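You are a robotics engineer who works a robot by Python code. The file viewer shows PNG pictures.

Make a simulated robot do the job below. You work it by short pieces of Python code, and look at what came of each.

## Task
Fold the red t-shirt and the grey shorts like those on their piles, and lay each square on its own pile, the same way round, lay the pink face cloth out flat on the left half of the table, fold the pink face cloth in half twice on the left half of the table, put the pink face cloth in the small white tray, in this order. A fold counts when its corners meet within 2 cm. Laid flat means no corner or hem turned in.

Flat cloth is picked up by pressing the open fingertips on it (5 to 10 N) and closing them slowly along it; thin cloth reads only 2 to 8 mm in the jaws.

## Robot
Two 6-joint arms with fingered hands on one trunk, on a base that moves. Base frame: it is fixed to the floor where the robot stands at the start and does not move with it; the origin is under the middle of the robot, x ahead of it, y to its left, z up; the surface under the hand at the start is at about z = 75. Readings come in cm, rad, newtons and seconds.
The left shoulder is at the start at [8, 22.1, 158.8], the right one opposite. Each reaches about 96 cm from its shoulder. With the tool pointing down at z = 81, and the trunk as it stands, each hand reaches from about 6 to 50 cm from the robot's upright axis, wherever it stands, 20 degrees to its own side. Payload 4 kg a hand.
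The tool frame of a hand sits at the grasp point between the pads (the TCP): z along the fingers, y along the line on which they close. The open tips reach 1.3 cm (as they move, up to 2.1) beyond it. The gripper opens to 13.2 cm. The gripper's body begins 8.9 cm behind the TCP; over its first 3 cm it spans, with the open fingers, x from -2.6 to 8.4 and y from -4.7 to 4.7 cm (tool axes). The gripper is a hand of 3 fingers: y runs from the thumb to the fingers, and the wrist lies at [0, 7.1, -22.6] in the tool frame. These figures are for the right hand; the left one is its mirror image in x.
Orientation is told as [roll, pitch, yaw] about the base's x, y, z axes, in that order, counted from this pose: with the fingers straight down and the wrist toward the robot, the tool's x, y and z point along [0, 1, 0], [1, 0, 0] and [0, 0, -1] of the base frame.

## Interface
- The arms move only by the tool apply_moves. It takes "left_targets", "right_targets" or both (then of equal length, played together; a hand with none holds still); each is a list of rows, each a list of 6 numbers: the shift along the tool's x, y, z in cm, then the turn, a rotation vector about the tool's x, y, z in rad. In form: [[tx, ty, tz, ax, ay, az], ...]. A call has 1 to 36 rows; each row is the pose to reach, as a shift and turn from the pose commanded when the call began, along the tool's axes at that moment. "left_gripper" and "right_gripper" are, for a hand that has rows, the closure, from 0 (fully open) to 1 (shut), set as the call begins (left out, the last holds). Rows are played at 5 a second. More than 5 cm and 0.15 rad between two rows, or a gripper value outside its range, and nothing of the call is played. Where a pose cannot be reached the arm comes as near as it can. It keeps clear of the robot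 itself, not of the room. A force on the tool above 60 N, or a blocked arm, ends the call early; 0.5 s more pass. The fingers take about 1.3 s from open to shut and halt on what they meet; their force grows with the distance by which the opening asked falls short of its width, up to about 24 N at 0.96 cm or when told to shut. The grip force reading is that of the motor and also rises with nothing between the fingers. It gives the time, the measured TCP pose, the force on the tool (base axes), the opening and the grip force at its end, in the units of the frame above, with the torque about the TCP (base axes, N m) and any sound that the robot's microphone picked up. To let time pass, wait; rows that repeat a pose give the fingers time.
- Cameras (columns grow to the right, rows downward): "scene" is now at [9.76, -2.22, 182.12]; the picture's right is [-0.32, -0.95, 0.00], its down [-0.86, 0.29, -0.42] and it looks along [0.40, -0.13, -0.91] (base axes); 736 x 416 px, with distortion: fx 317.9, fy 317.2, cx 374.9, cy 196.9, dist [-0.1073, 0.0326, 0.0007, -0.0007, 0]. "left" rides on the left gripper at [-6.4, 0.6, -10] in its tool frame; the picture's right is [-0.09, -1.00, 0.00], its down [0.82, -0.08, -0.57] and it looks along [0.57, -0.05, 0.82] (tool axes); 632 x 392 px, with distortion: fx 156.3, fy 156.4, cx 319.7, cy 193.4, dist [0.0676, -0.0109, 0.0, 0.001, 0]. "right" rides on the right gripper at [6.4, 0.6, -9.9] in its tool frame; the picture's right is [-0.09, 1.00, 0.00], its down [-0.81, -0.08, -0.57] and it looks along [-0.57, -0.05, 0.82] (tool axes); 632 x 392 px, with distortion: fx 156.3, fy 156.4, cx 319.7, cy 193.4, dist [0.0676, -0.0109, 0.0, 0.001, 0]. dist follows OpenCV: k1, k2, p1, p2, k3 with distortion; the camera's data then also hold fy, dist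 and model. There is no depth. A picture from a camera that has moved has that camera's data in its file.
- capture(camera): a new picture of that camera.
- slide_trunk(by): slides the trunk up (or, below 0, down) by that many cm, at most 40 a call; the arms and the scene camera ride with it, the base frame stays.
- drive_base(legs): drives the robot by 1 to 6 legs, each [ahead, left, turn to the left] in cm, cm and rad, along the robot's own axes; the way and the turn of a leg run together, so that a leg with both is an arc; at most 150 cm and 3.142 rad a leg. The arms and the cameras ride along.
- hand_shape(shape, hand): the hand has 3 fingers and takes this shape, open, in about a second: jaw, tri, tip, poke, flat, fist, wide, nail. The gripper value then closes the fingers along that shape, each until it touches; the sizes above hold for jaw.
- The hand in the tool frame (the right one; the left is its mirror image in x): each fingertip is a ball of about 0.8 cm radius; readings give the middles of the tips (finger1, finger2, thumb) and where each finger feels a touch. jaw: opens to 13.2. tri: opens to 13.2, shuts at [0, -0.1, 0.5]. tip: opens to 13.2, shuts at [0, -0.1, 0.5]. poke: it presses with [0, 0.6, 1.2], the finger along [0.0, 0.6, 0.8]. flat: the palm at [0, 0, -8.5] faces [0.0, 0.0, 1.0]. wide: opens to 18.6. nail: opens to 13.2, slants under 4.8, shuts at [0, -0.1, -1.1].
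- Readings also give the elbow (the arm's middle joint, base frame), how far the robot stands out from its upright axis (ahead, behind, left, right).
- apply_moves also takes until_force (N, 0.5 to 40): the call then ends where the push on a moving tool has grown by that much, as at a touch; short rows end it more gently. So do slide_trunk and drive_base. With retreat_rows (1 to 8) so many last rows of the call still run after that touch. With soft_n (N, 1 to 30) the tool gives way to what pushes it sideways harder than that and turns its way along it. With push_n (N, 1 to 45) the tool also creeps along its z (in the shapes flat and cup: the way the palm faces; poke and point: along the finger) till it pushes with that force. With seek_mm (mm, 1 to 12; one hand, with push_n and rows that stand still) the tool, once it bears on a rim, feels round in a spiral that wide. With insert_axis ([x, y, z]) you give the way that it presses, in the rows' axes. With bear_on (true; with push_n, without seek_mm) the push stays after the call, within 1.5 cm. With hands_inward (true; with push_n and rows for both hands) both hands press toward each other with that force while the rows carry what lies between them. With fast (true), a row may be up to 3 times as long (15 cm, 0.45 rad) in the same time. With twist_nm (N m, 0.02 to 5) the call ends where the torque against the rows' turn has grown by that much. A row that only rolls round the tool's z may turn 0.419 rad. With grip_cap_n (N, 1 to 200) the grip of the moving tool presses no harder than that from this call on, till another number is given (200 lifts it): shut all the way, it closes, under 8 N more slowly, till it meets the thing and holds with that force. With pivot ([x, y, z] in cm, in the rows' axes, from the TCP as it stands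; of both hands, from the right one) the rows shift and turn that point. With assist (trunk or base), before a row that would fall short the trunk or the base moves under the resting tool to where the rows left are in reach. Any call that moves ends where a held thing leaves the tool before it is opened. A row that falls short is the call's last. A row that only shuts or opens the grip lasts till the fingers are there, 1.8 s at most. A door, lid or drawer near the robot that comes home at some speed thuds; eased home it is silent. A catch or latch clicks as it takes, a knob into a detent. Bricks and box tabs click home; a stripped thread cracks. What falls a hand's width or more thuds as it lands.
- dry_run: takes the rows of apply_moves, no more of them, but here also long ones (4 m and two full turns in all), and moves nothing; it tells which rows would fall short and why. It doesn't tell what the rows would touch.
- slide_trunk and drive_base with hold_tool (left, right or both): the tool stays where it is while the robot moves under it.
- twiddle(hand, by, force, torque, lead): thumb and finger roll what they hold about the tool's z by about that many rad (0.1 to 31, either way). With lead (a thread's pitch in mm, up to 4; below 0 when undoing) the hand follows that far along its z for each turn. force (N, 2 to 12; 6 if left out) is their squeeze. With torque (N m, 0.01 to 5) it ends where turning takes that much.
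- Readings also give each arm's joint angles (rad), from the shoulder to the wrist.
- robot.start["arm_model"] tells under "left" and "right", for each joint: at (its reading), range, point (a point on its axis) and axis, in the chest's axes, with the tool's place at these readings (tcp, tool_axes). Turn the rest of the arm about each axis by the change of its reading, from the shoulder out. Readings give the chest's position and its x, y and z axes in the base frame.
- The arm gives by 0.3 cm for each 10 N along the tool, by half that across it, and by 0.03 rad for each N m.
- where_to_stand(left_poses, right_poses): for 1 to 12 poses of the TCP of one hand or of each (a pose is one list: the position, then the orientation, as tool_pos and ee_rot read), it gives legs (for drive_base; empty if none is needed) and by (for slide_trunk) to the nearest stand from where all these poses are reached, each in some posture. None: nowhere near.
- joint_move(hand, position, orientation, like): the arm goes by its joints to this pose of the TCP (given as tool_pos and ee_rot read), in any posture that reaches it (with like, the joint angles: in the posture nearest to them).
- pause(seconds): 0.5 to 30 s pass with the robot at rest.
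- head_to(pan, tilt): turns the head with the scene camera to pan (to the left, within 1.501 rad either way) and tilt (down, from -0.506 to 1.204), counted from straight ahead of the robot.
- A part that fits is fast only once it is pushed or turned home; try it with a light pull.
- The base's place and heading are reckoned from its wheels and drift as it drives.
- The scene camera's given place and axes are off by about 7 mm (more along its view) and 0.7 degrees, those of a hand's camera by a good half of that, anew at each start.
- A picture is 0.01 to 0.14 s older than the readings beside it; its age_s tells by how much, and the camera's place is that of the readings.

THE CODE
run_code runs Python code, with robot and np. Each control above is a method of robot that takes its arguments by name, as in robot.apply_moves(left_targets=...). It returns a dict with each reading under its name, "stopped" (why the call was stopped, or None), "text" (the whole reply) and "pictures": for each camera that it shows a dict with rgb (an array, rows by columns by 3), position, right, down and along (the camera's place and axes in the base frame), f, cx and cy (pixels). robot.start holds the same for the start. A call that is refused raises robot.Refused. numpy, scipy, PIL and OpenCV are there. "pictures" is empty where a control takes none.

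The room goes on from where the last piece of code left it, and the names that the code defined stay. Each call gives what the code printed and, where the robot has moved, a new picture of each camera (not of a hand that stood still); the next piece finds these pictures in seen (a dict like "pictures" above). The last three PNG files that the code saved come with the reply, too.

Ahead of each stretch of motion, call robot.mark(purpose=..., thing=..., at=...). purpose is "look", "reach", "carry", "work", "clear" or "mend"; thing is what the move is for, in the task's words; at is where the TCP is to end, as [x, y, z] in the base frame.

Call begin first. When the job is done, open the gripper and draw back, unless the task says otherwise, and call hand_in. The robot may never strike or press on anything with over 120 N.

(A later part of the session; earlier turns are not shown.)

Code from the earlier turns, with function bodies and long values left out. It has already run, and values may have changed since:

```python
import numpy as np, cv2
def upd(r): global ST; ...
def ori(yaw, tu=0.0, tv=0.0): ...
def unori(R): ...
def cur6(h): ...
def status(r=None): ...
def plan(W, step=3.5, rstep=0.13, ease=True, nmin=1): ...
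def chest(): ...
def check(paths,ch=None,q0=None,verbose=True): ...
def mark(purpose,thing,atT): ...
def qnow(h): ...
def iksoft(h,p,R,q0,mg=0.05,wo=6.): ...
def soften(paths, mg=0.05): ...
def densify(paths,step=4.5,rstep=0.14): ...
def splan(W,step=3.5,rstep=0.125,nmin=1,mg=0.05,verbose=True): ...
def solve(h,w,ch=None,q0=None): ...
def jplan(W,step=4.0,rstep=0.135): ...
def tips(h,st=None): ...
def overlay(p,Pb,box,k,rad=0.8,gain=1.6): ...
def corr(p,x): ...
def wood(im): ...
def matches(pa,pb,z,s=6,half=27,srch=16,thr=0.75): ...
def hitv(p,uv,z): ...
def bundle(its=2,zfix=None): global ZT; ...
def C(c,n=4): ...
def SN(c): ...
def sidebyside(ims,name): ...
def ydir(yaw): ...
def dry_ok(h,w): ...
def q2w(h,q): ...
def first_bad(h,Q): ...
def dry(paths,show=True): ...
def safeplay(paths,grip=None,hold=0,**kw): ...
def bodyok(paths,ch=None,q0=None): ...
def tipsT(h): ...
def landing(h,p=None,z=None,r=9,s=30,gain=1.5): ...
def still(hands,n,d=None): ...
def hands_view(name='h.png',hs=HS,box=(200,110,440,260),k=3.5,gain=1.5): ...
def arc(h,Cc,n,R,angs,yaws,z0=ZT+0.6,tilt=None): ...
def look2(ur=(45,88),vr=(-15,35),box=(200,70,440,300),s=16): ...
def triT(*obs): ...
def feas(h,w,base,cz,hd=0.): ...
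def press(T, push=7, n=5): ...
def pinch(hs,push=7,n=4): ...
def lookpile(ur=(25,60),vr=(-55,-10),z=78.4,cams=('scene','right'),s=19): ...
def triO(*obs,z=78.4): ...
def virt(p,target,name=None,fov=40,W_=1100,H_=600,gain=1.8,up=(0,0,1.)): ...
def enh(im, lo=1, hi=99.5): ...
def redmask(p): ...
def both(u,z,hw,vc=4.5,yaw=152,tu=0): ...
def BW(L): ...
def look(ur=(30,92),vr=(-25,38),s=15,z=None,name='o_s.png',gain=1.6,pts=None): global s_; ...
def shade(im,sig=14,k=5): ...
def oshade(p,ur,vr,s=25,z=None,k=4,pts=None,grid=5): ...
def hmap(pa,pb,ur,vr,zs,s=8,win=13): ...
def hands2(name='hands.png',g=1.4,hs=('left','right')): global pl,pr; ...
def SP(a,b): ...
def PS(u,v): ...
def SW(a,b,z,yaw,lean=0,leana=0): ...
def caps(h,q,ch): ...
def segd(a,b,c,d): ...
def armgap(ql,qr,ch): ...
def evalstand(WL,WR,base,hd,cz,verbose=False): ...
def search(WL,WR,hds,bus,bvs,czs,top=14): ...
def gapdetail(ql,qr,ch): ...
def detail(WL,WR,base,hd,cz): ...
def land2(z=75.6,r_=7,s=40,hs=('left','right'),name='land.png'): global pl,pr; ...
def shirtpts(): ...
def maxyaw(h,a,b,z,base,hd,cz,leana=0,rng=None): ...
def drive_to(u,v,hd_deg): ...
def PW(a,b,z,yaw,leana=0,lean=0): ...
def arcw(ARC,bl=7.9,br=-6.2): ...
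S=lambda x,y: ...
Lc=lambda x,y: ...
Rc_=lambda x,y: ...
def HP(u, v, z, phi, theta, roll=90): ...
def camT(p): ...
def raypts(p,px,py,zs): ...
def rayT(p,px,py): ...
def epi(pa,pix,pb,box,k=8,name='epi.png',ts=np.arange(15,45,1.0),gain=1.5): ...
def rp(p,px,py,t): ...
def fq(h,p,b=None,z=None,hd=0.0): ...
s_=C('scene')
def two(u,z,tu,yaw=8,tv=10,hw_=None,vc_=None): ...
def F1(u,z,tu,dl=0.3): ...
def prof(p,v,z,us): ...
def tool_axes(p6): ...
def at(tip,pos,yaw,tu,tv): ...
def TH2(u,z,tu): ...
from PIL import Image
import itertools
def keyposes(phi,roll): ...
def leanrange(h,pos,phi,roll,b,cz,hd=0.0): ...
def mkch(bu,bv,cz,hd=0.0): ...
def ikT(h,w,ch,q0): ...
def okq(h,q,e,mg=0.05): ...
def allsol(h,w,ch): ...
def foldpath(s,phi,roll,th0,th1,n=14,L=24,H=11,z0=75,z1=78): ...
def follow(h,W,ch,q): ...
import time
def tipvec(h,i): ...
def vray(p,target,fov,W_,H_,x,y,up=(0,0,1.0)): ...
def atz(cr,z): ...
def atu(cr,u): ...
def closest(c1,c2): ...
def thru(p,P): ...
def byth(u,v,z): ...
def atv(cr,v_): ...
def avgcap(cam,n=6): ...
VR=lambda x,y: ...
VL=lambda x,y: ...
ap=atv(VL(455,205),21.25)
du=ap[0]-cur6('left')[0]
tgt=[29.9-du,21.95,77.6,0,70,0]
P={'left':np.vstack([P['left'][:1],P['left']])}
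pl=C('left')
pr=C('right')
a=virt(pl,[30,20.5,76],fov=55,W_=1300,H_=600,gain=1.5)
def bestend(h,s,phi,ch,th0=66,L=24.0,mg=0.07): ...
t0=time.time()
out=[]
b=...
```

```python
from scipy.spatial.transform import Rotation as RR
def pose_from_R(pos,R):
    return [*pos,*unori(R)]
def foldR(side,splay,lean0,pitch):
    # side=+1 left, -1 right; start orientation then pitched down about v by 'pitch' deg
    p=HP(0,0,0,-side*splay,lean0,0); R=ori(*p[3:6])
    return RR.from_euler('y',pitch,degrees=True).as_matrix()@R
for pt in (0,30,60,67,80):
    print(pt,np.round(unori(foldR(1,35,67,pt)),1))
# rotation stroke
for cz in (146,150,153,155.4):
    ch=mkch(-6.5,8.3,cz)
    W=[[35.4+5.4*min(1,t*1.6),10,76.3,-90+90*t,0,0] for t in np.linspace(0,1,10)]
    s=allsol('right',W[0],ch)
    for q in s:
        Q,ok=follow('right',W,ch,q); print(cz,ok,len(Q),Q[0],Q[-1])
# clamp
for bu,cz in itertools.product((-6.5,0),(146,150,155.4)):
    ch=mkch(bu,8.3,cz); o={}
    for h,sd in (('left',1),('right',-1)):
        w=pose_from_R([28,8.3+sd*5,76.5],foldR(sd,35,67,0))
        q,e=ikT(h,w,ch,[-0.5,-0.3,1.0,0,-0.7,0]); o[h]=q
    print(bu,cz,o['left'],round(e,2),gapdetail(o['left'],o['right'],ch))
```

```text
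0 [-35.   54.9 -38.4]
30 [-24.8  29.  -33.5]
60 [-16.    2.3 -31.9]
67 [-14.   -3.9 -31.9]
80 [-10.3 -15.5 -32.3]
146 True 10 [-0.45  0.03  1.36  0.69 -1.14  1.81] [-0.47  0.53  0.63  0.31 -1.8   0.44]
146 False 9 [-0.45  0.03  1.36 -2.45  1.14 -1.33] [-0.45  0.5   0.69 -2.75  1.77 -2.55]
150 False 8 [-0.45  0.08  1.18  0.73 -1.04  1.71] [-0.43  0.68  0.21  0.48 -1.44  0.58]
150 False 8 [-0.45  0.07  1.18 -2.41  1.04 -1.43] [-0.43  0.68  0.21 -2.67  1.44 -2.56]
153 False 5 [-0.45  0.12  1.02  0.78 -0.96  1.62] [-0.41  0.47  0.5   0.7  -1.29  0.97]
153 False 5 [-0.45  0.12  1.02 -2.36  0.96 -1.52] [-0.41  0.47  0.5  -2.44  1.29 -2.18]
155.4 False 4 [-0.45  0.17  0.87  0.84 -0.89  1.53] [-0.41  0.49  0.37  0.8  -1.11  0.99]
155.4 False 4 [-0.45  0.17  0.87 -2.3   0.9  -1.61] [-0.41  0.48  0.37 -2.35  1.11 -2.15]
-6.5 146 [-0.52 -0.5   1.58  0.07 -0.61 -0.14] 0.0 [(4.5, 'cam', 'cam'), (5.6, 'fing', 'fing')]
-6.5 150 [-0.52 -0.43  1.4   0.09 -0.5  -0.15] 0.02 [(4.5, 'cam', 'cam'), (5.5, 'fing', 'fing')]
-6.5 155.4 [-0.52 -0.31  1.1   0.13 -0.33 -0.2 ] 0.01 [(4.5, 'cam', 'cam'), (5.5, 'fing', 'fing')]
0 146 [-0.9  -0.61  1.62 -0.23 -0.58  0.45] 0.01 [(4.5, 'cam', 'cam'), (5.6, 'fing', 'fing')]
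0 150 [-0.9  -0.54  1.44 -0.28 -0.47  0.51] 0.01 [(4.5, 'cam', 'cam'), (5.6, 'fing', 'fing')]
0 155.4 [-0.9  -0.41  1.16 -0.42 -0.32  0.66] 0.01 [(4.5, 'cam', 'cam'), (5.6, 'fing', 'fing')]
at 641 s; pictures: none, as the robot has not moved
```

```python
def maxpitch(u,z,bu,cz,splay=35,half=5):
    ch=mkch(bu,8.3,cz); q=np.array([-0.5,-0.2,1.2,0.1,-1.0,-0.2]); best=None; first=None
    for pt in range(20,100,3):
        w=pose_from_R([u,8.3+half,z],foldR(1,splay,67,pt))
        q2,e=ikT('left',w,ch,q)
        if okq('left',q2,e,0.06):
            q=q2;best=pt; qb=q2
            if first is None: first=pt
        elif best is not None: break
    return (first,best,np.round(qb,2)) if best else None
for bu in (-6.5,0,6,12,18):
    for cz in (140,146,152,158):
        print(bu,cz,'apex',maxpitch(41,88,bu,cz) and maxpitch(41,88,bu,cz)[:2],'end',maxpitch(52,78.3,bu,cz))
```

```text
-6.5 140 apex (20, 29) end (20, 62, array([-0.12,  0.7 ,  0.52,  0.35, -1.86, -0.35]))
-6.5 146 apex (20, 38) end (20, 53, array([-0.13,  0.69,  0.35,  0.33, -1.55, -0.45]))
-6.5 152 apex (20, 50) end (20, 38, array([-0.14,  0.59,  0.33,  0.32, -1.17, -0.55]))
-6.5 158 apex (20, 71) end None
0 140 apex (20, 32) end (20, 50, array([-0.15,  0.25,  1.27,  0.35, -1.94, -0.29]))
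0 146 apex (20, 41) end (20, 68, array([-0.13,  0.71,  0.26,  0.36, -1.72, -0.4 ]))
0 152 apex (20, 50) end (20, 53, array([-0.14,  0.51,  0.48,  0.33, -1.49, -0.46]))
0 158 apex (20, 65) end (20, 35, array([-0.17,  0.46,  0.32,  0.36, -0.98, -0.59]))
6 140 apex (20, 32) end (20, 47, array([-0.17,  0.05,  1.53,  0.36, -1.94, -0.26]))
6 146 apex (20, 41) end (20, 62, array([-0.15,  0.26,  1.05,  0.38, -1.94, -0.29]))
6 152 apex (20, 50) end (20, 68, array([-0.15,  0.61,  0.21,  0.36, -1.58, -0.44]))
6 158 apex (20, 62) end (20, 50, array([-0.17,  0.4 ,  0.44,  0.35, -1.29, -0.5 ]))
12 140 apex (20, 38) end (20, 47, array([-0.2 , -0.11,  1.7 ,  0.37, -1.94, -0.22]))
12 146 apex (20, 44) end (20, 59, array([-0.18,  0.04,  1.34,  0.4 , -1.95, -0.25]))
12 152 apex (20, 53) end (20, 77, array([-0.16,  0.44,  0.47,  0.4 , -1.82, -0.36]))
12 158 apex (20, 62) end (20, 62, array([-0.17,  0.36,  0.48,  0.37, -1.48, -0.45]))
18 140 apex (20, 41) end (20, 47, array([-0.25, -0.26,  1.84,  0.38, -1.91, -0.19]))
18 146 apex (20, 50) end (20, 59, array([-0.21, -0.12,  1.51,  0.41, -1.95, -0.21]))
18 152 apex (20, 56) end (20, 74, array([-0.18,  0.13,  0.97,  0.43, -1.93, -0.27]))
18 158 apex (20, 65) end (20, 74, array([-0.18,  0.39,  0.33,  0.4 , -1.58, -0.43]))
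at 641 s; pictures: none, as the robot has not moved
```

```python
dz=146-155.39
mark('reach','pink face cloth, middle of the strip',[35.3,10.2,77.5])
WL=[[24,21,82,-15,64,-16],pose_from_R([21.5,17,77.5-dz],foldR(1,35,67,0))]
WR=[[26,-1,85,-25,45,10],[35.3,10.2,77.8-dz,-90,0,0]]
P=plan({'left':WL,'right':WR},step=3.0,rstep=0.12)
o=check(P); print(bodyok(P))
print(min(gapdetail(a,b,chest())[0][0] for a,b in zip(o['left'][0],o['right'][0])))
print(np.round(P['right'][::2],1))
```

```text
chk left n 20 err 0.01 margin [0.93 0.47 0.87 2.13 1.38 1.52] maxdq [0.03 0.03 0.05 0.05 0.01 0.11] |q5|min 0.54 elbow zmin 119 qend [-0.55 -0.68  1.7   0.05 -0.55 -0.09]
 chk right n 20 err 0.01 margin [1.07 0.6  0.82 2.14 0.78 1.15] maxdq [0.1  0.06 0.11 0.26 0.1  0.26] |q5|min 0.49 elbow zmin 118 qend [-0.45  0.02  1.43  0.67 -1.19  1.85]
True
9.1
[[ 24.6  -3.8  77.8   7.4  63.4  11.2]
 [ 24.9  -3.   80.9  -3.3  57.6  11. ]
 [ 25.4  -2.1  83.6 -14.6  51.3  10.5]
 [ 26.   -0.9  85.  -25.6  44.6  10. ]
 [ 26.9   0.4  85.7 -36.6  37.7   9.1]
 [ 28.1   2.   86.2 -47.5  30.6   7.9]
 [ 29.5   3.7  86.6 -58.3  23.3   6.3]
 [ 31.2   5.7  86.9 -68.9  15.8   4.5]
 [ 33.2   7.8  87.1 -79.4   8.1   2.4]
 [ 35.    9.8  87.2 -88.5   1.2   0.4]]
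at 641 s; pictures: none, as the robot has not moved
```

```python
WL=[[24,20,78,-15,64,-16],pose_from_R([21.5,17,77.5],foldR(1,35,67,0))]
P=plan({'left':WL,'right':WR},step=3.0,rstep=0.12)
o=check(P); print(bodyok(P), min(gapdetail(a,b,chest())[0][0] for a,b in zip(o['left'][0],o['right'][0])))
safeplay(P,grip={'left':0.73,'right':0.0})
r=robot.slide_trunk(by=146-chest()[0][2],hold_tool='left'); upd(r)
status(); print(tipsT('right'))
land2(z=76.0,r_=15,s=28,hs=('right',))
```

```text
chk left n 20 err 0.02 margin [0.92 0.65 1.17 2.13 1.38 1.51] maxdq [0.03 0.01 0.03 0.08 0.02 0.13] |q5|min 0.29 elbow zmin 119 qend [-0.56 -0.49  1.25  0.09 -0.29 -0.13]
 chk right n 20 err 0.01 margin [1.07 0.6  0.82 2.14 0.78 1.15] maxdq [0.1  0.06 0.11 0.26 0.1  0.26] |q5|min 0.49 elbow zmin 118 qend [-0.45  0.02  1.43  0.67 -1.19  1.85]
True 9.0
t 648.1 stopped None base [-6.5  8.3] -0.288 chest z 146.13
  left [ 21.7  17.2  77.7 -34.9  55.1 -38.8] F [-0.5 -0.2  0.4] w 3.59 gf 0.0 q [-0.5  -0.68  1.68  0.1  -0.53 -0.18]
  right [ 35.3  10.2  77.7 -90.    0.2   0.1] F [-0.1  0.7  0.8] w 13.15 gf 0.1 q [-0.46  0.01  1.42  0.67 -1.18  1.84]
[[36.5   2.81 77.28]
 [34.07  2.87 77.17]
 [35.33 17.68 77.23]]
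at 648 s; pictures: scene, right, left, land.png
```

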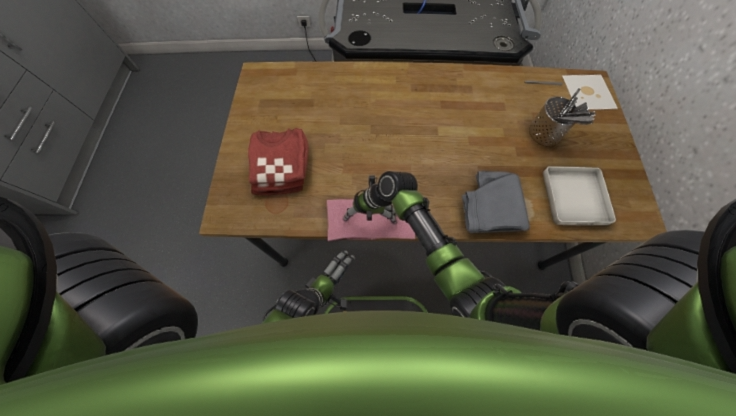

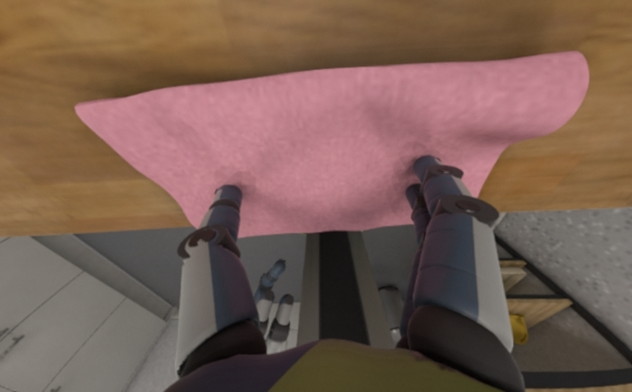

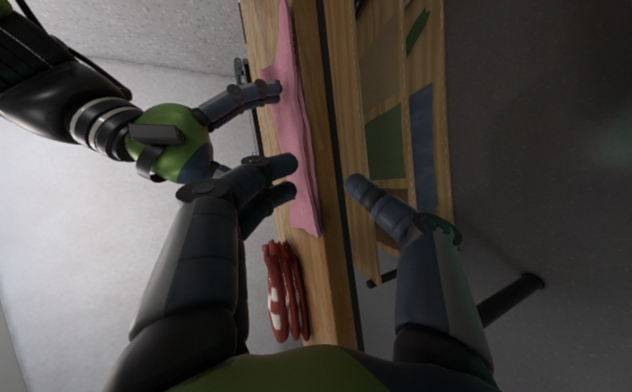

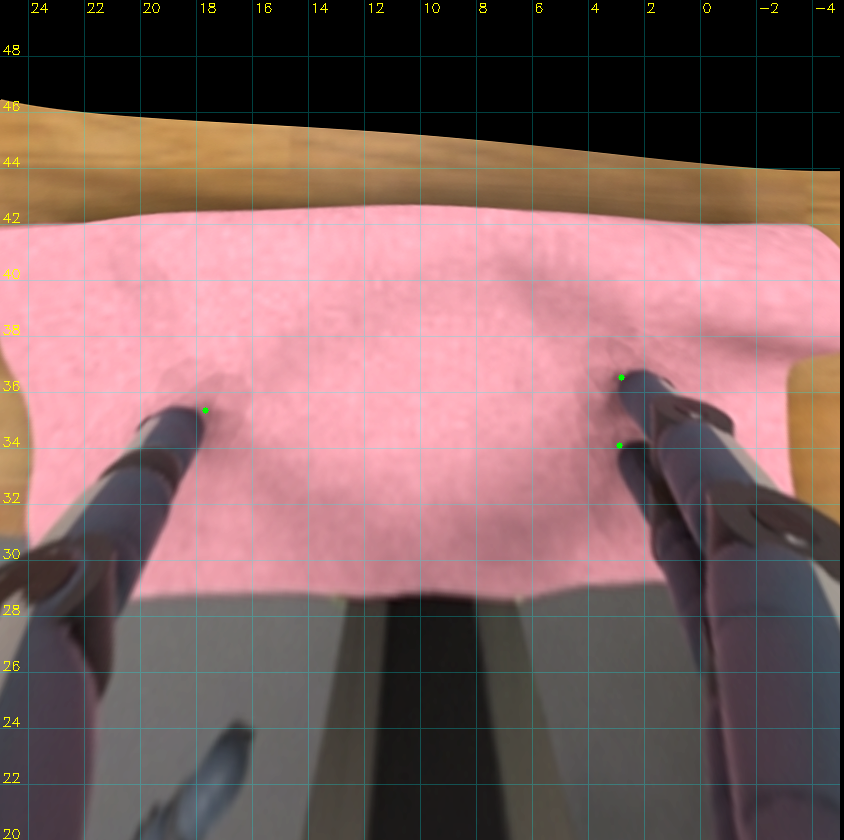

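```python
mark('work','pink face cloth, turn the strip end-on to the table edge',[40.4,8.3,76.9])
rows=[[0,0,0.2*(i+1),0,0,0] for i in range(7)]
r=robot.apply_moves(right_targets=rows,until_force=3.5); upd(r)
print(r['stopped']); print(tipsT('right')); print([l for l in r['text'].split('\n') if 'right' in l and ('force' in l or 'touch' in l or 'torque' in l)])
z0=cur6('right')[2]-0.05
P=plan({'right':[[38.2,9.7,z0,-72,0,0],[40.7,9.0,z0,-45,0,0]]},step=1.2,rstep=0.085)
check(P)
safeplay(P,push_n=5)
status(); print(tipsT('right'))
look((20,60),(-12,30),20,z=76)
land2(z=76.0,r_=16,s=26,hs=('right',))
```

```text
stopped in row 6 (right hand): the force on the tool changed by as much as was asked; the commanded pose now lies on the row's line, as far along as the tool got
[[36.51  2.59 76.42]
 [34.14  2.76 76.36]
 [35.4  17.57 76.39]]
['right_wrist_force: [-0.9, -1.2, 3.3]', 'right_torque: [-0.04, 0.04, -0.02]', 'right_grip_force: 0.1', "stopped in row 6 (right hand): the force on the tool changed by as much as was asked; the commanded pose now lies on the row's line, as far along as the tool got"]
 chk right n 11 err 0.01 margin [1.42 1.19 0.96 2.15 0.38 1.21] maxdq [0.02 0.04 0.04 0.02 0.06 0.08] |q5|min 1.16 elbow zmin 109 qend [-0.37  0.32  1.    0.63 -1.63  1.1 ]
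t 652.8 stopped None base [-6.5  8.3] -0.288 chest z 146.13
  left [ 21.7  17.2  77.6 -34.9  55.1 -38.8] F [-0.7 -0.   0.4] w 3.59 gf 0.0 q [-0.5  -0.68  1.68  0.1  -0.53 -0.19]
  right [ 40.8   9.2  76.9 -45.    0.1  -0. ] F [-0.1 -0.6  4.7] w 13.16 gf 0.1 q [-0.38  0.32  0.99  0.63 -1.62  1.1 ]
[[46.92  4.64 76.41]
 [45.12  3.09 76.36]
 [35.54 14.45 76.38]]
at 653 s; pictures: scene, right, o_s.png, land.png
```

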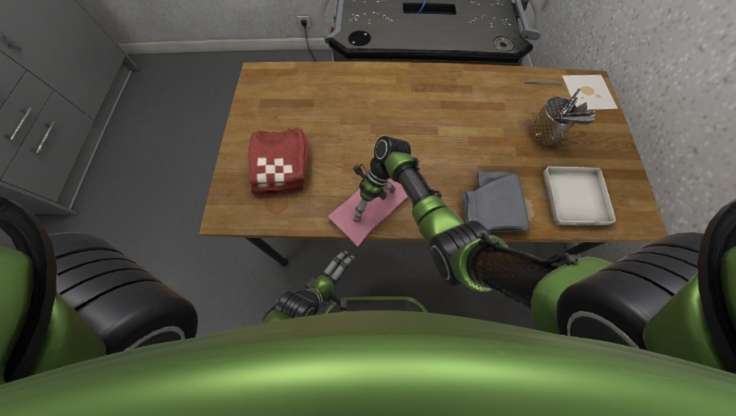

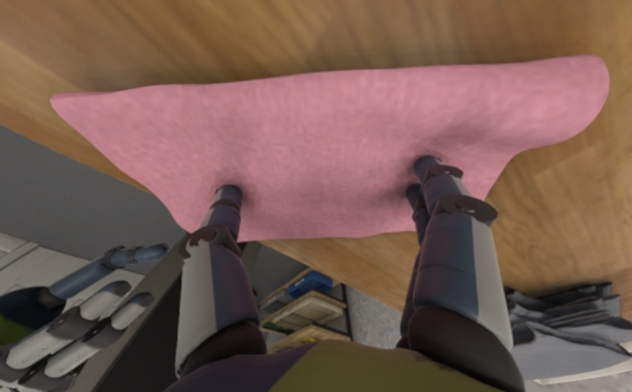

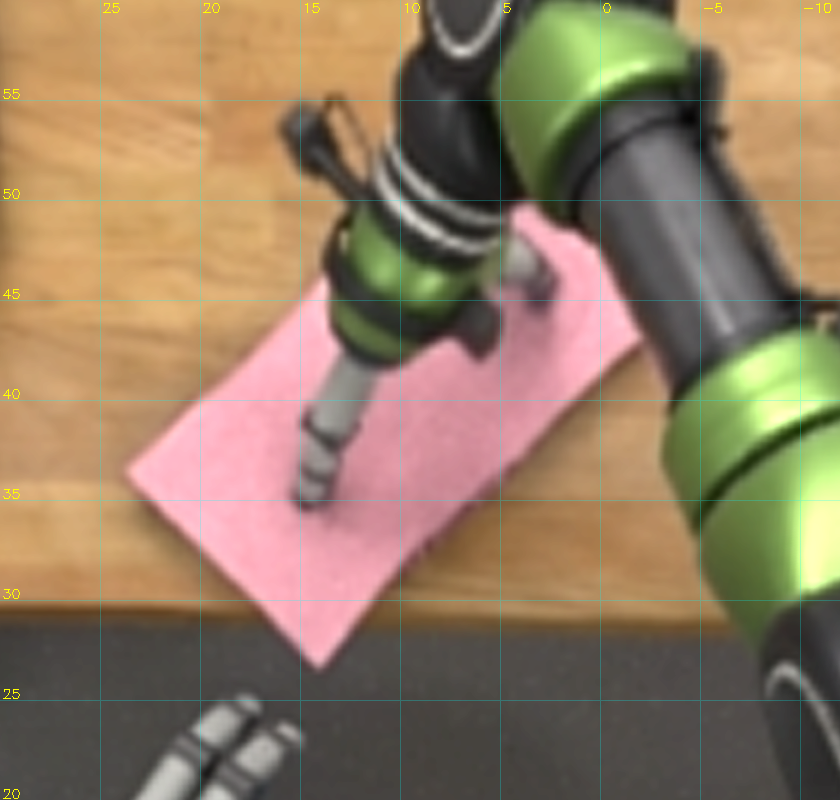

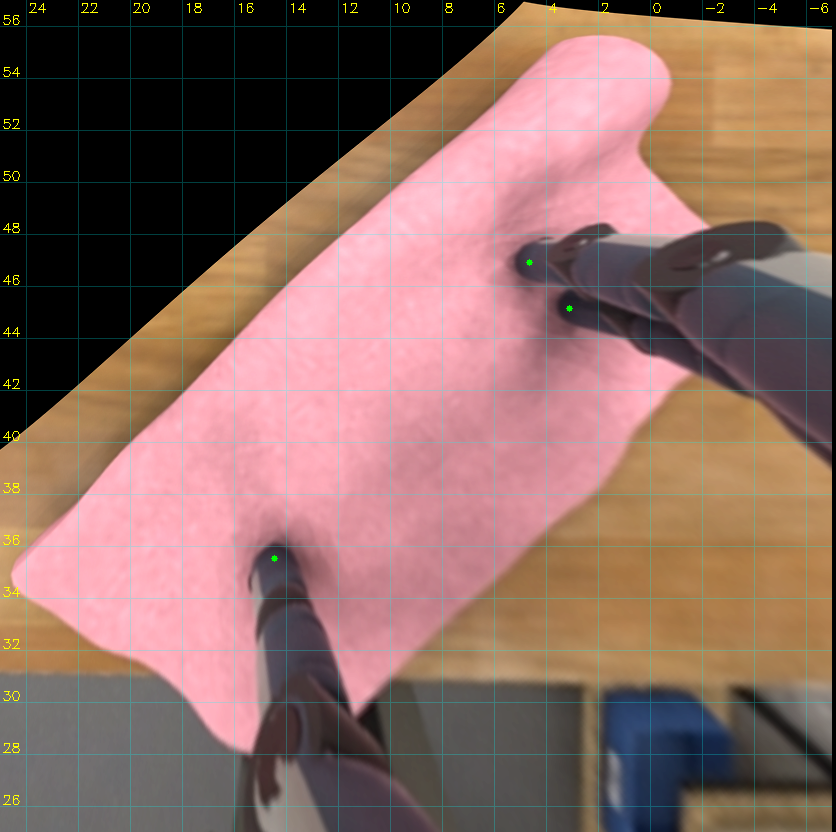

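```python
z0=cur6('right')[2]
P=plan({'right':[[41.3,8.6,z0,-22,0,0],[40.4,8.2,z0,-1.5,0,0]]},step=1.2,rstep=0.085)
check(P)
safeplay(P,push_n=5)
status(); print(tipsT('right'))
look((20,60),(-12,30),20,z=76)
pl=C('left'); a=virt(pl,[28,8.3,76],fov=70,W_=1300,H_=500,gain=1.5,name='v2.png')
```

```text
chk right n 11 err 0.01 margin [1.43 1.49 0.77 2.24 0.12 1.93] maxdq [0.01 0.02 0.03 0.04 0.03 0.07] |q5|min 1.62 elbow zmin 112 qend [-0.44  0.45  0.81  0.31 -1.89  0.46]
t 655.5 stopped None base [-6.5  8.3] -0.288 chest z 146.13
  left [ 21.7  17.3  77.6 -34.9  55.1 -38.8] F [-0.4  0.2 -0.1] w 3.59 gf 0.1 q [-0.5  -0.68  1.68  0.1  -0.53 -0.19]
  right [40.4  8.3 77.  -1.7  0.   0.1] F [-0.4 -0.7  4.6] w 13.2 gf 0.0 q [-0.44  0.45  0.8   0.31 -1.88  0.46]
[[47.88  9.29 76.36]
 [47.78  6.88 76.38]
 [33.01  8.57 76.5 ]]
at 656 s; pictures: scene, right, o_s.png, v2.png
```

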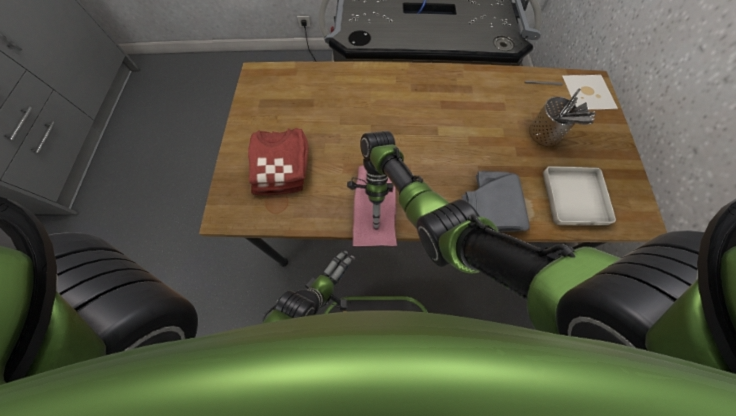

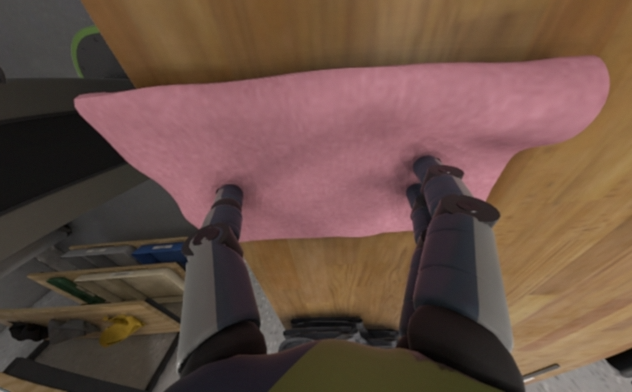

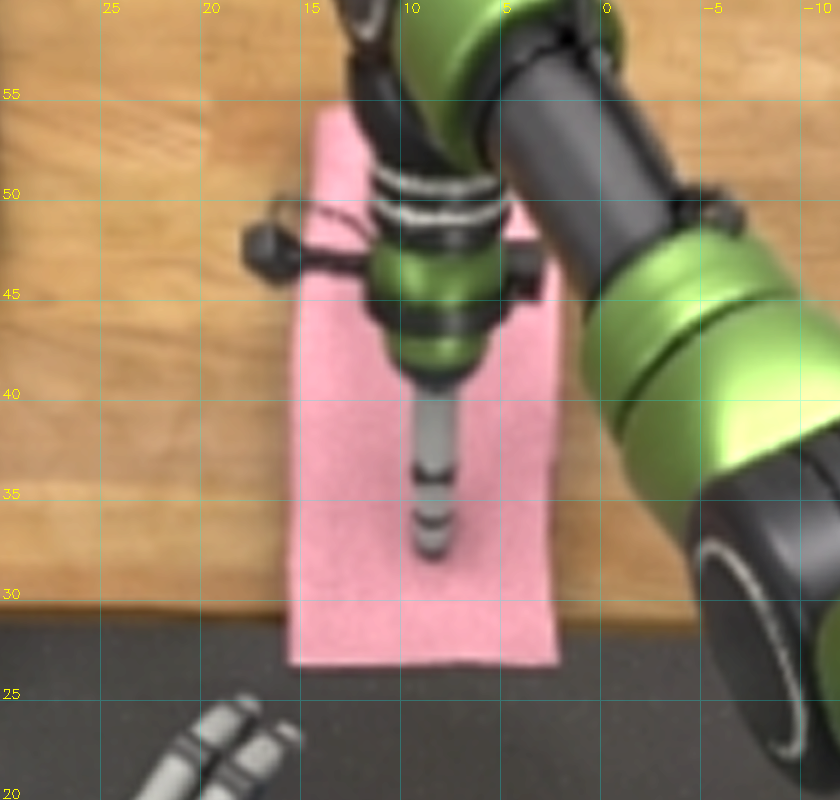

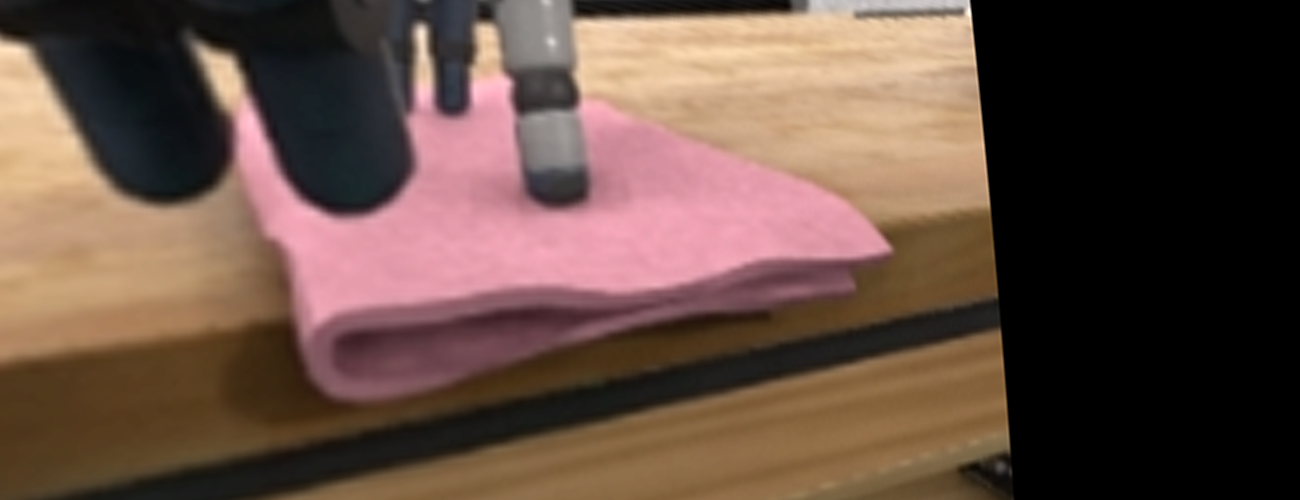

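```python
mark('reach','pink face cloth, near corners',[24.3,1.8,76.2])
P=plan({'right':[[40.2,8.2,79.8,-1,3,0]]},step=1.2)
check(P); safeplay(P)
pLs=pose_from_R([24.3,15.9,76.2],foldR(1,35,67,0))
pRs=pose_from_R([24.3,2.0,76.2],foldR(-1,35,67,0))
WR=[[36,5.5,83,8,20,9],[28,2.5,81.5,24,42,27],pRs]
WL=[[22,17.2,77.4,*pLs[3:]],[23,16.7,76.9,*pLs[3:]],pLs]
P=plan({'left':WL,'right':WR},step=2.6,rstep=0.12)
o=check(P); print(bodyok(P), min(gapdetail(a,b,chest())[0][0] for a,b in zip(o['left'][0],o['right'][0])))
safeplay(P,grip={'left':0.70,'right':0.70})
status(); print(tipsT('left'),tipsT('right'))
look((20,60),(-6,24),24,z=76)
pl=C('left'); pr=C('right')
a=virt(pl,[28,9.5,76],fov=80,W_=1300,H_=520,gain=1.5); b=virt(pr,[28,8,76],fov=80,W_=1300,H_=520,gain=1.5)
Image.fromarray(np.vstack([a,b])).save('v2.png')
```

```text
chk right n 4 err 0.00 margin [1.42 1.5  0.82 2.55 0.02 2.5 ] maxdq [0.   0.04 0.09 0.   0.04 0.02] |q5|min 1.88 elbow zmin 112 qend [-0.45  0.35  1.06  0.3  -1.98  0.5 ]
 chk left n 13 err 0.01 margin [1.37 0.47 0.88 2.76 1.45 2.8 ] maxdq [0.   0.01 0.01 0.   0.01 0.01] |q5|min 0.53 elbow zmin 113 qend [-0.5  -0.6   1.62  0.1  -0.56 -0.18]
 chk right n 13 err 0.01 margin [1.31 0.56 0.67 2.57 0.   2.52] maxdq [0.03 0.11 0.2  0.03 0.22 0.08] |q5|min 0.56 elbow zmin 109 qend [-0.56 -0.59  1.61  0.05 -0.56 -0.08]
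True 8.4
t 659.7 stopped None base [-6.5  8.3] -0.288 chest z 146.22
  left [ 24.2  15.6  76.2 -35.2  54.9 -38.6] F [-0.6  0.3  0.4] w 3.97 gf 0.0 q [-0.51 -0.59  1.6   0.09 -0.54 -0.17]
  right [24.2  1.9 76.  35.  55.  38.5] F [ 0.3 -0.5 -0.1] w 3.81 gf 0.1 q [-0.56 -0.58  1.6   0.04 -0.54 -0.08]
[[24.81 13.75 78.67]
 [26.17 15.77 78.58]
 [23.56 16.09 73.42]] [[24.75  3.75 78.28]
 [26.18  1.83 78.36]
 [23.55  1.5  73.17]]
at 660 s; pictures: scene, right, left, o_s.png, v2.png
```

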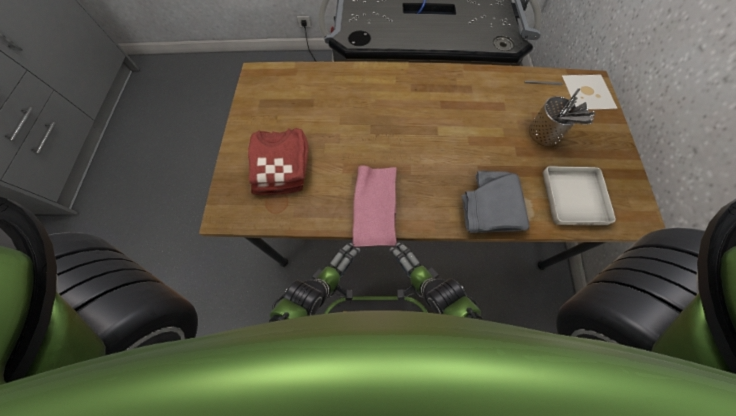

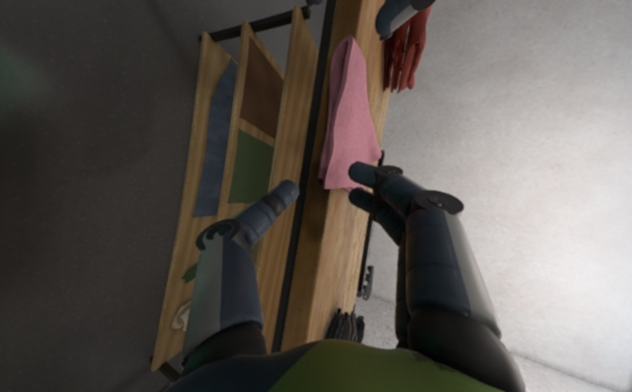

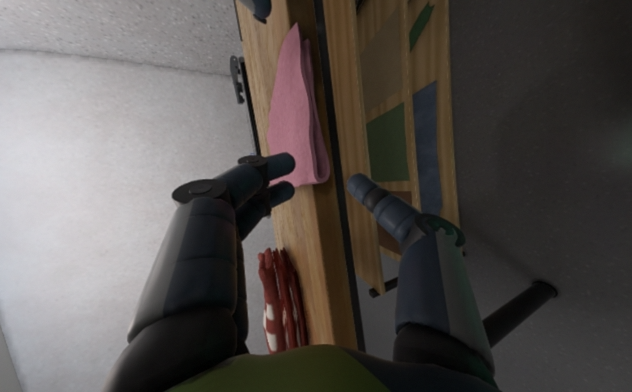

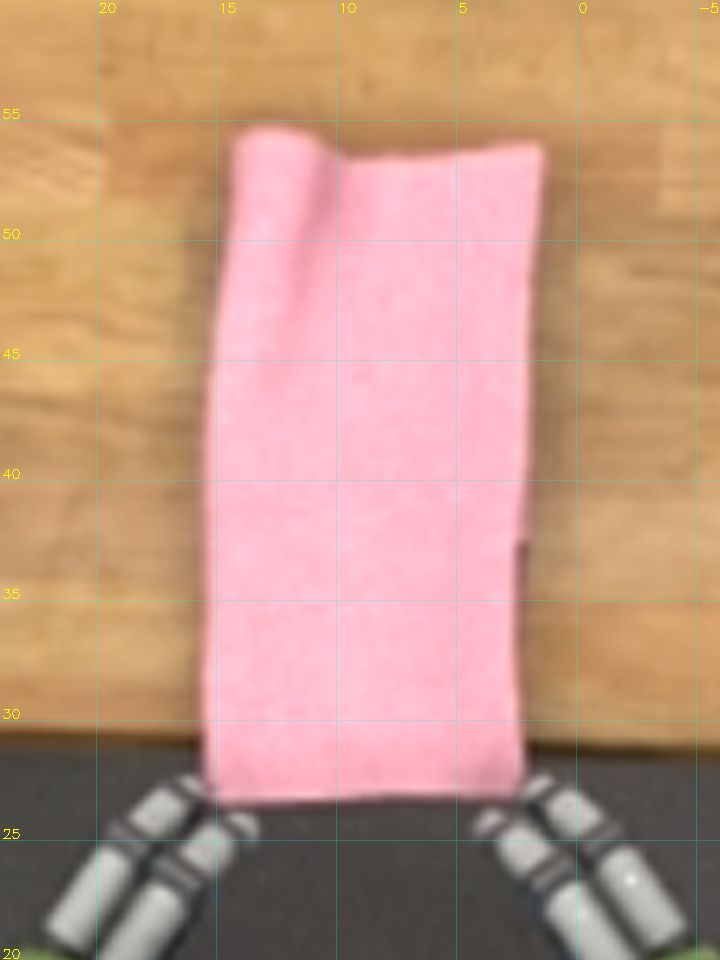

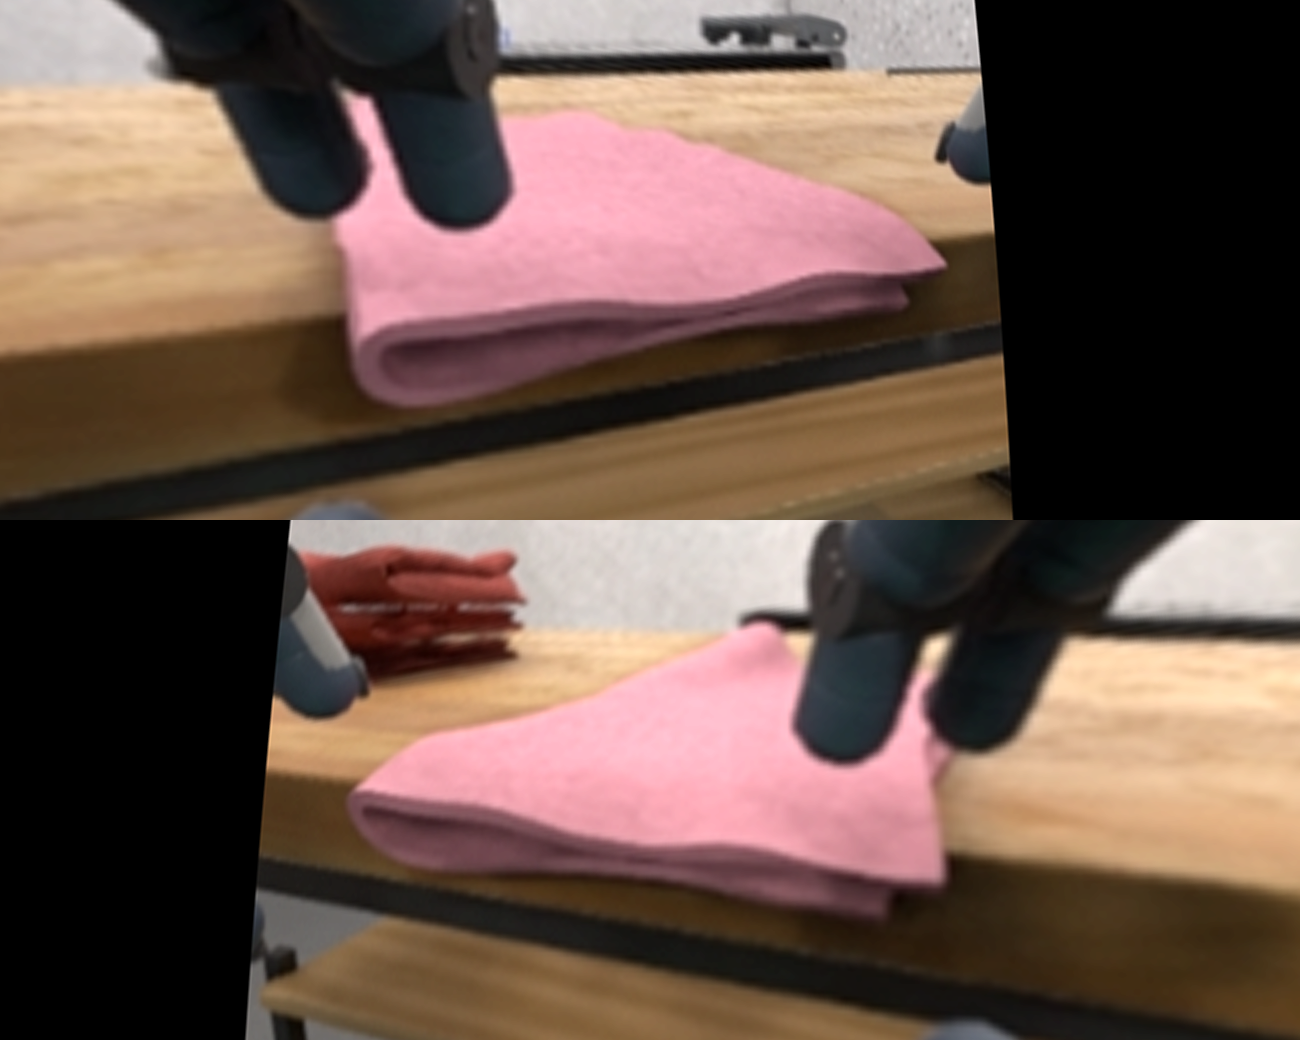

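```python
VL=lambda x,y: vray(pl,[28,9.5,76],80,1300,520,x,y)
VR=lambda x,y: vray(pr,[28,8,76],80,1300,520,x,y)
print(camT(pl),camT(pr))
print('top corner',closest(VL(945,264),VR(945,360)), closest(VR(945,360),thru(s_,[26.8,2.15,76])))
print('bottom corner',closest(VL(908,303),VR(886,395)))
print('tube left',closest(VL(352,358),thru(s_,[26.5,15.5,76])))
print('tube bottom',atu(VL(400,406),27.0))
print('edge L',atz(VL(300,320),75.19),'edge R',atz(VR(980,337),75.19),atz(VR(330,262),75.19))
print('far right corner',closest(VL(592,114),thru(s_,[54.0,1.4,76])))
far0=dict(s=s_,l=pl,r=pr)
```

```text
[13.41 15.89 80.72] [12.53  1.81 80.15]
top corner (array([27.34,  1.73, 74.97]), np.float64(0.3476826652791099)) (array([27.11,  1.91, 74.86]), np.float64(0.33114078380746115))
bottom corner (array([27.4 ,  2.74, 74.07]), np.float64(0.34114008686081304))
tube left (array([26.68, 15.6 , 75.34]), np.float64(0.1033735830418779))
tube bottom [27.   14.93 74.13]
edge L [29.45 16.48 75.19] edge R [27.74  1.16 75.19] [27.7  16.92 75.19]
far right corner (array([53.86,  1.52, 76.33]), np.float64(0.20180552094976653))
at 660 s; pictures: none, as the robot has not moved
```

```python
def hp_thumb(sd,u,v,z,tv_=np.array([0,-3.1,0.4])):
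    R=foldR(sd,35,67,0)
    return pose_from_R(np.array([u,v,z])-R@tv_,R)
print(hp_thumb(1,23.56,16.09,73.42),hp_thumb(-1,23.55,1.5,73.17))
WL=[hp_thumb(1,25.8,14.8,72.85),hp_thumb(1,28.1,13.9,72.9),hp_thumb(1,28.25,13.9,75.3),hp_thumb(1,28.5,13.85,76.0)]
WR=[hp_thumb(-1,25.8,3.0,72.85),hp_thumb(-1,27.9,4.05,72.9),hp_thumb(-1,28.0,4.05,75.3),hp_thumb(-1,28.35,4.1,76.0)]
mark('reach','pink face cloth, near corners',WR[-1][:3])
P=plan({'left':WL,'right':WR},step=0.9)
o=check(P); print(min(gapdetail(a,b,chest())[0][0] for a,b in zip(o['left'][0],o['right'][0])))
print(P['right'][:,:3])
safeplay(P,grip={'left':0.66,'right':0.66},until_force=5)
status(); print(tipsT('left'),tipsT('right'))
pl=C('left'); pr=C('right')
a=virt(pl,[28,12,77],fov=70,W_=1300,H_=560,gain=1.5); b=virt(pr,[28,5.5,77],fov=70,W_=1300,H_=560,gain=1.5)
Image.fromarray(np.vstack([a,b])).save('v2.png')
look((20,60),(-6,24),24,z=76)
```

```text
[np.float64(24.25059805528153), np.float64(15.606438035818906), np.float64(76.42985749709828), np.float64(-35.0), np.float64(54.883186967362455), np.float64(-38.429621235520095)] [np.float64(24.24059805528153), np.float64(1.9835619641810938), np.float64(76.17985749709828), np.float64(35.0), np.float64(54.883186967362455), np.float64(38.429621235520095)]
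 chk left n 12 err 0.01 margin [1.34 0.57 0.89 2.77 1.31 2.83] maxdq [0.02 0.02 0.03 0.01 0.02 0.03] |q5|min 0.54 elbow zmin 111 qend [-0.49 -0.51  1.68  0.09 -0.7  -0.17]
 chk right n 12 err 0.01 margin [1.3  0.57 0.89 2.81 1.31 2.9 ] maxdq [0.01 0.02 0.03 0.01 0.02 0.01] |q5|min 0.54 elbow zmin 111 qend [-0.54 -0.51  1.67  0.06 -0.7  -0.11]
3.3
[[24.46  2.1  75.97]
 [25.05  2.54 75.92]
 [25.72  3.01 75.88]
 [26.41  3.44 75.86]
 [27.12  3.83 75.86]
 [27.82  4.18 75.87]
 [28.5   4.5  75.9 ]
 [28.63  4.53 76.61]
 [28.65  4.53 77.43]
 [28.68  4.53 78.24]
 [28.91  4.56 78.81]
 [29.04  4.58 79.01]]
t 663.8 stopped None base [-6.5  8.3] -0.288 chest z 146.22
  left [ 29.3  13.4  78.8 -35.2  54.8 -38.5] F [0.2 0.5 0.2] w 4.49 gf 0.0 q [-0.48 -0.51  1.66  0.09 -0.69 -0.19]
  right [28.9  4.6 79.1 35.1 54.9 38.6] F [-0.   0.4 -0.8] w 4.31 gf 0.1 q [-0.55 -0.51  1.67  0.04 -0.7  -0.09]
[[29.86 11.43 81.45]
 [31.34 13.4  81.38]
 [28.58 13.88 75.92]] [[29.56  6.45 81.6 ]
 [31.02  4.55 81.57]
 [28.14  4.15 76.03]]
at 664 s; pictures: scene, right, left, v2.png, o_s.png
```

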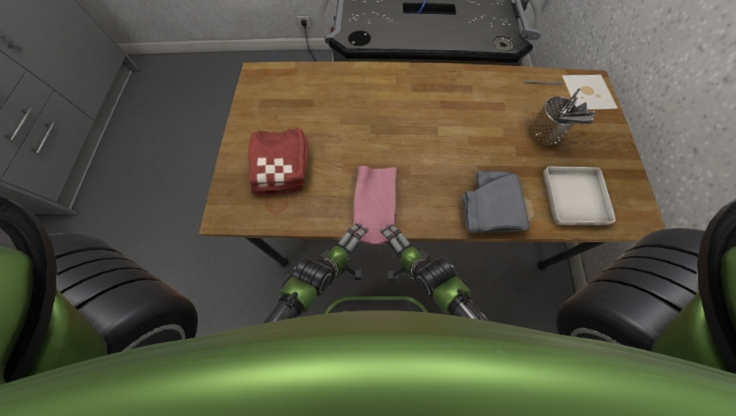

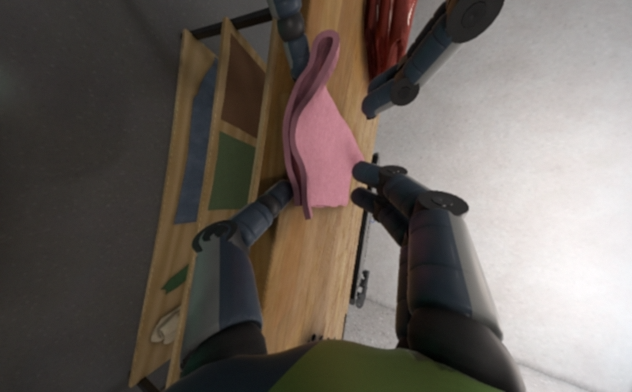

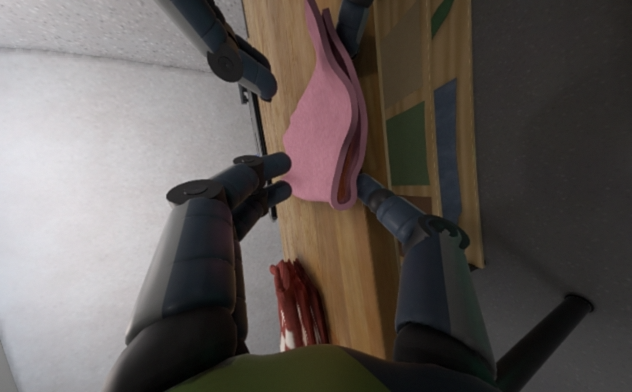

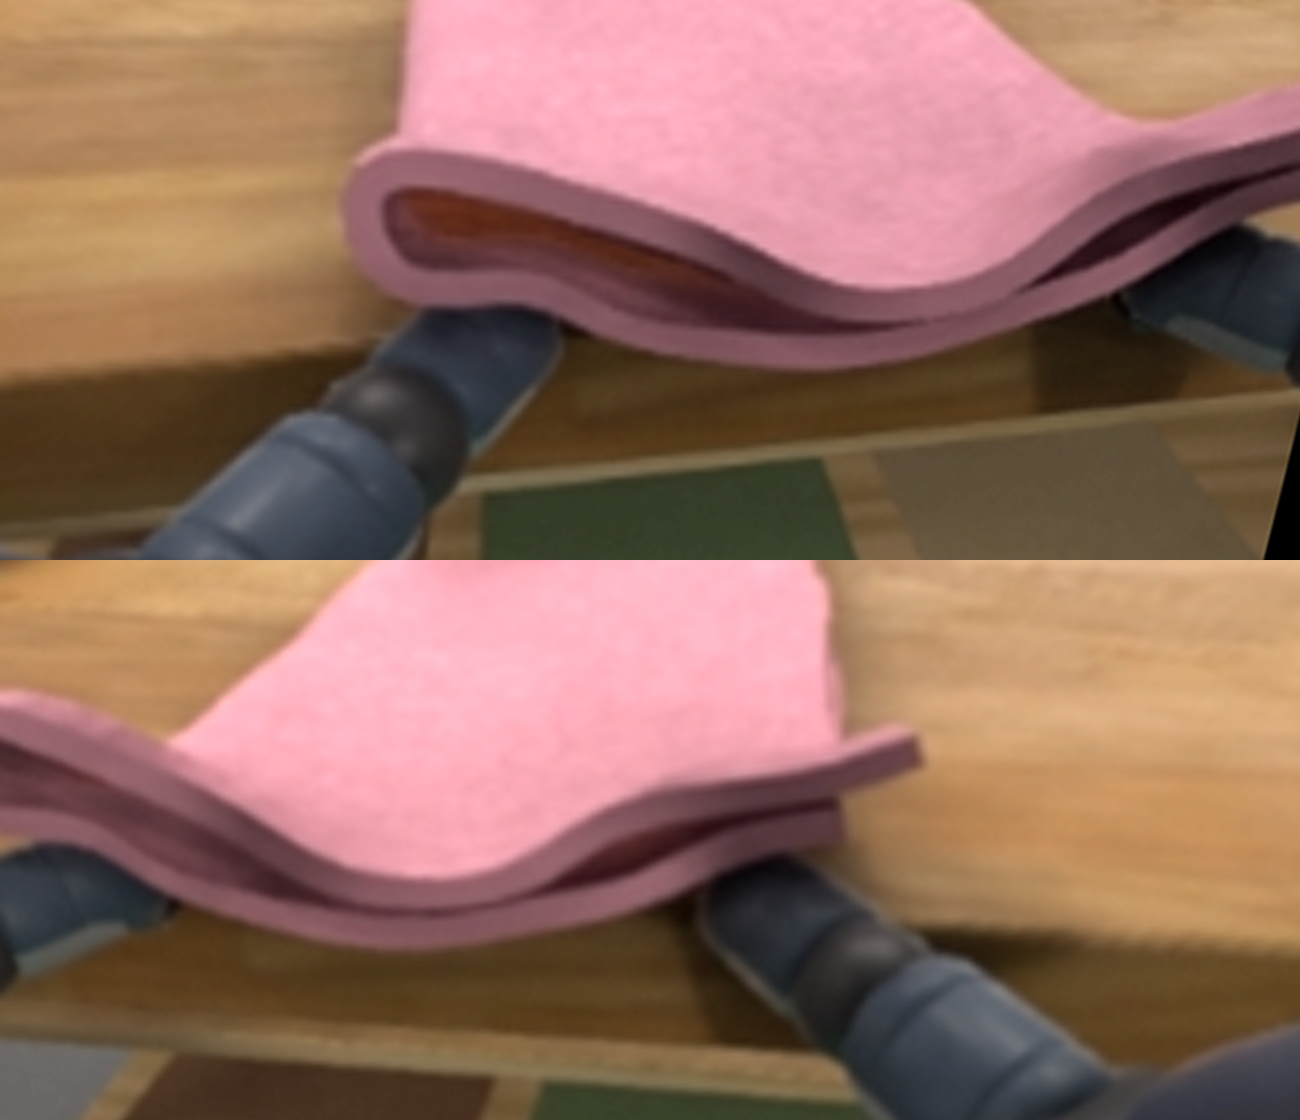

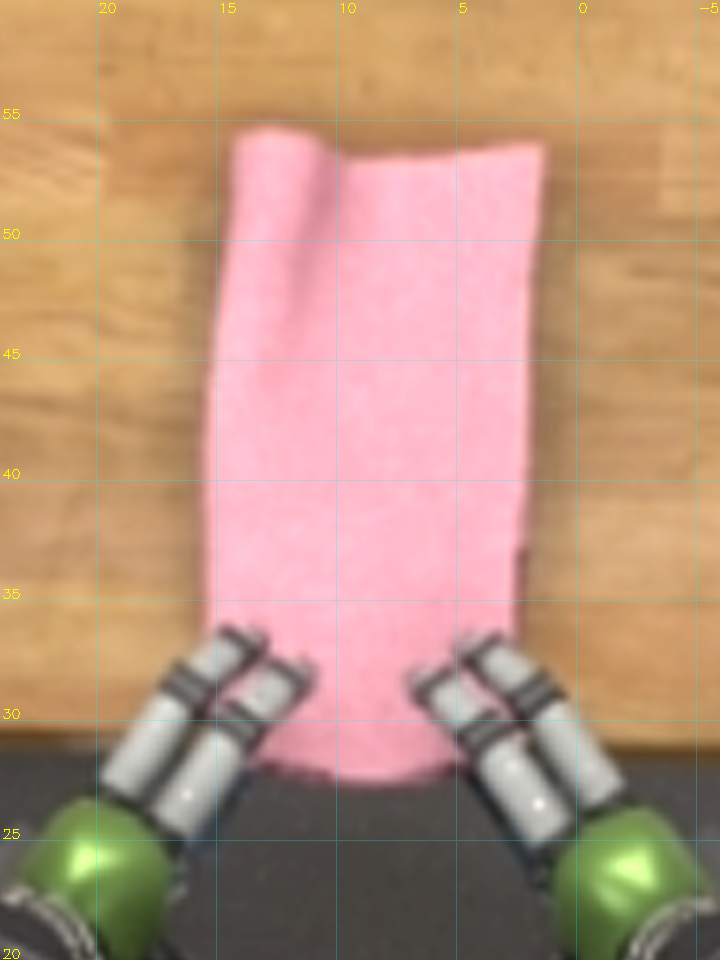

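```python
WL=[hp_thumb(1,29.35,13.9,76.2)]
WR=[hp_thumb(-1,29.25,4.1,76.1)]
P=plan({'left':WL,'right':WR},step=0.6)
safeplay(P,until_force=5)
print(tipsT('left')[2],tipsT('right')[2])
pl=C('left'); pr=C('right')
a=virt(pl,[29,12,77],fov=70,W_=1300,H_=560,gain=1.5); b=virt(pr,[29,5.5,77],fov=70,W_=1300,H_=560,gain=1.5)
Image.fromarray(np.vstack([a,b])).save('v2.png')
look((20,60),(-6,24),24,z=77)
```

```text
[29.36 14.11 76.47] [29.21  4.24 76.14]
at 665 s; pictures: scene, right, left, v2.png, o_s.png
```

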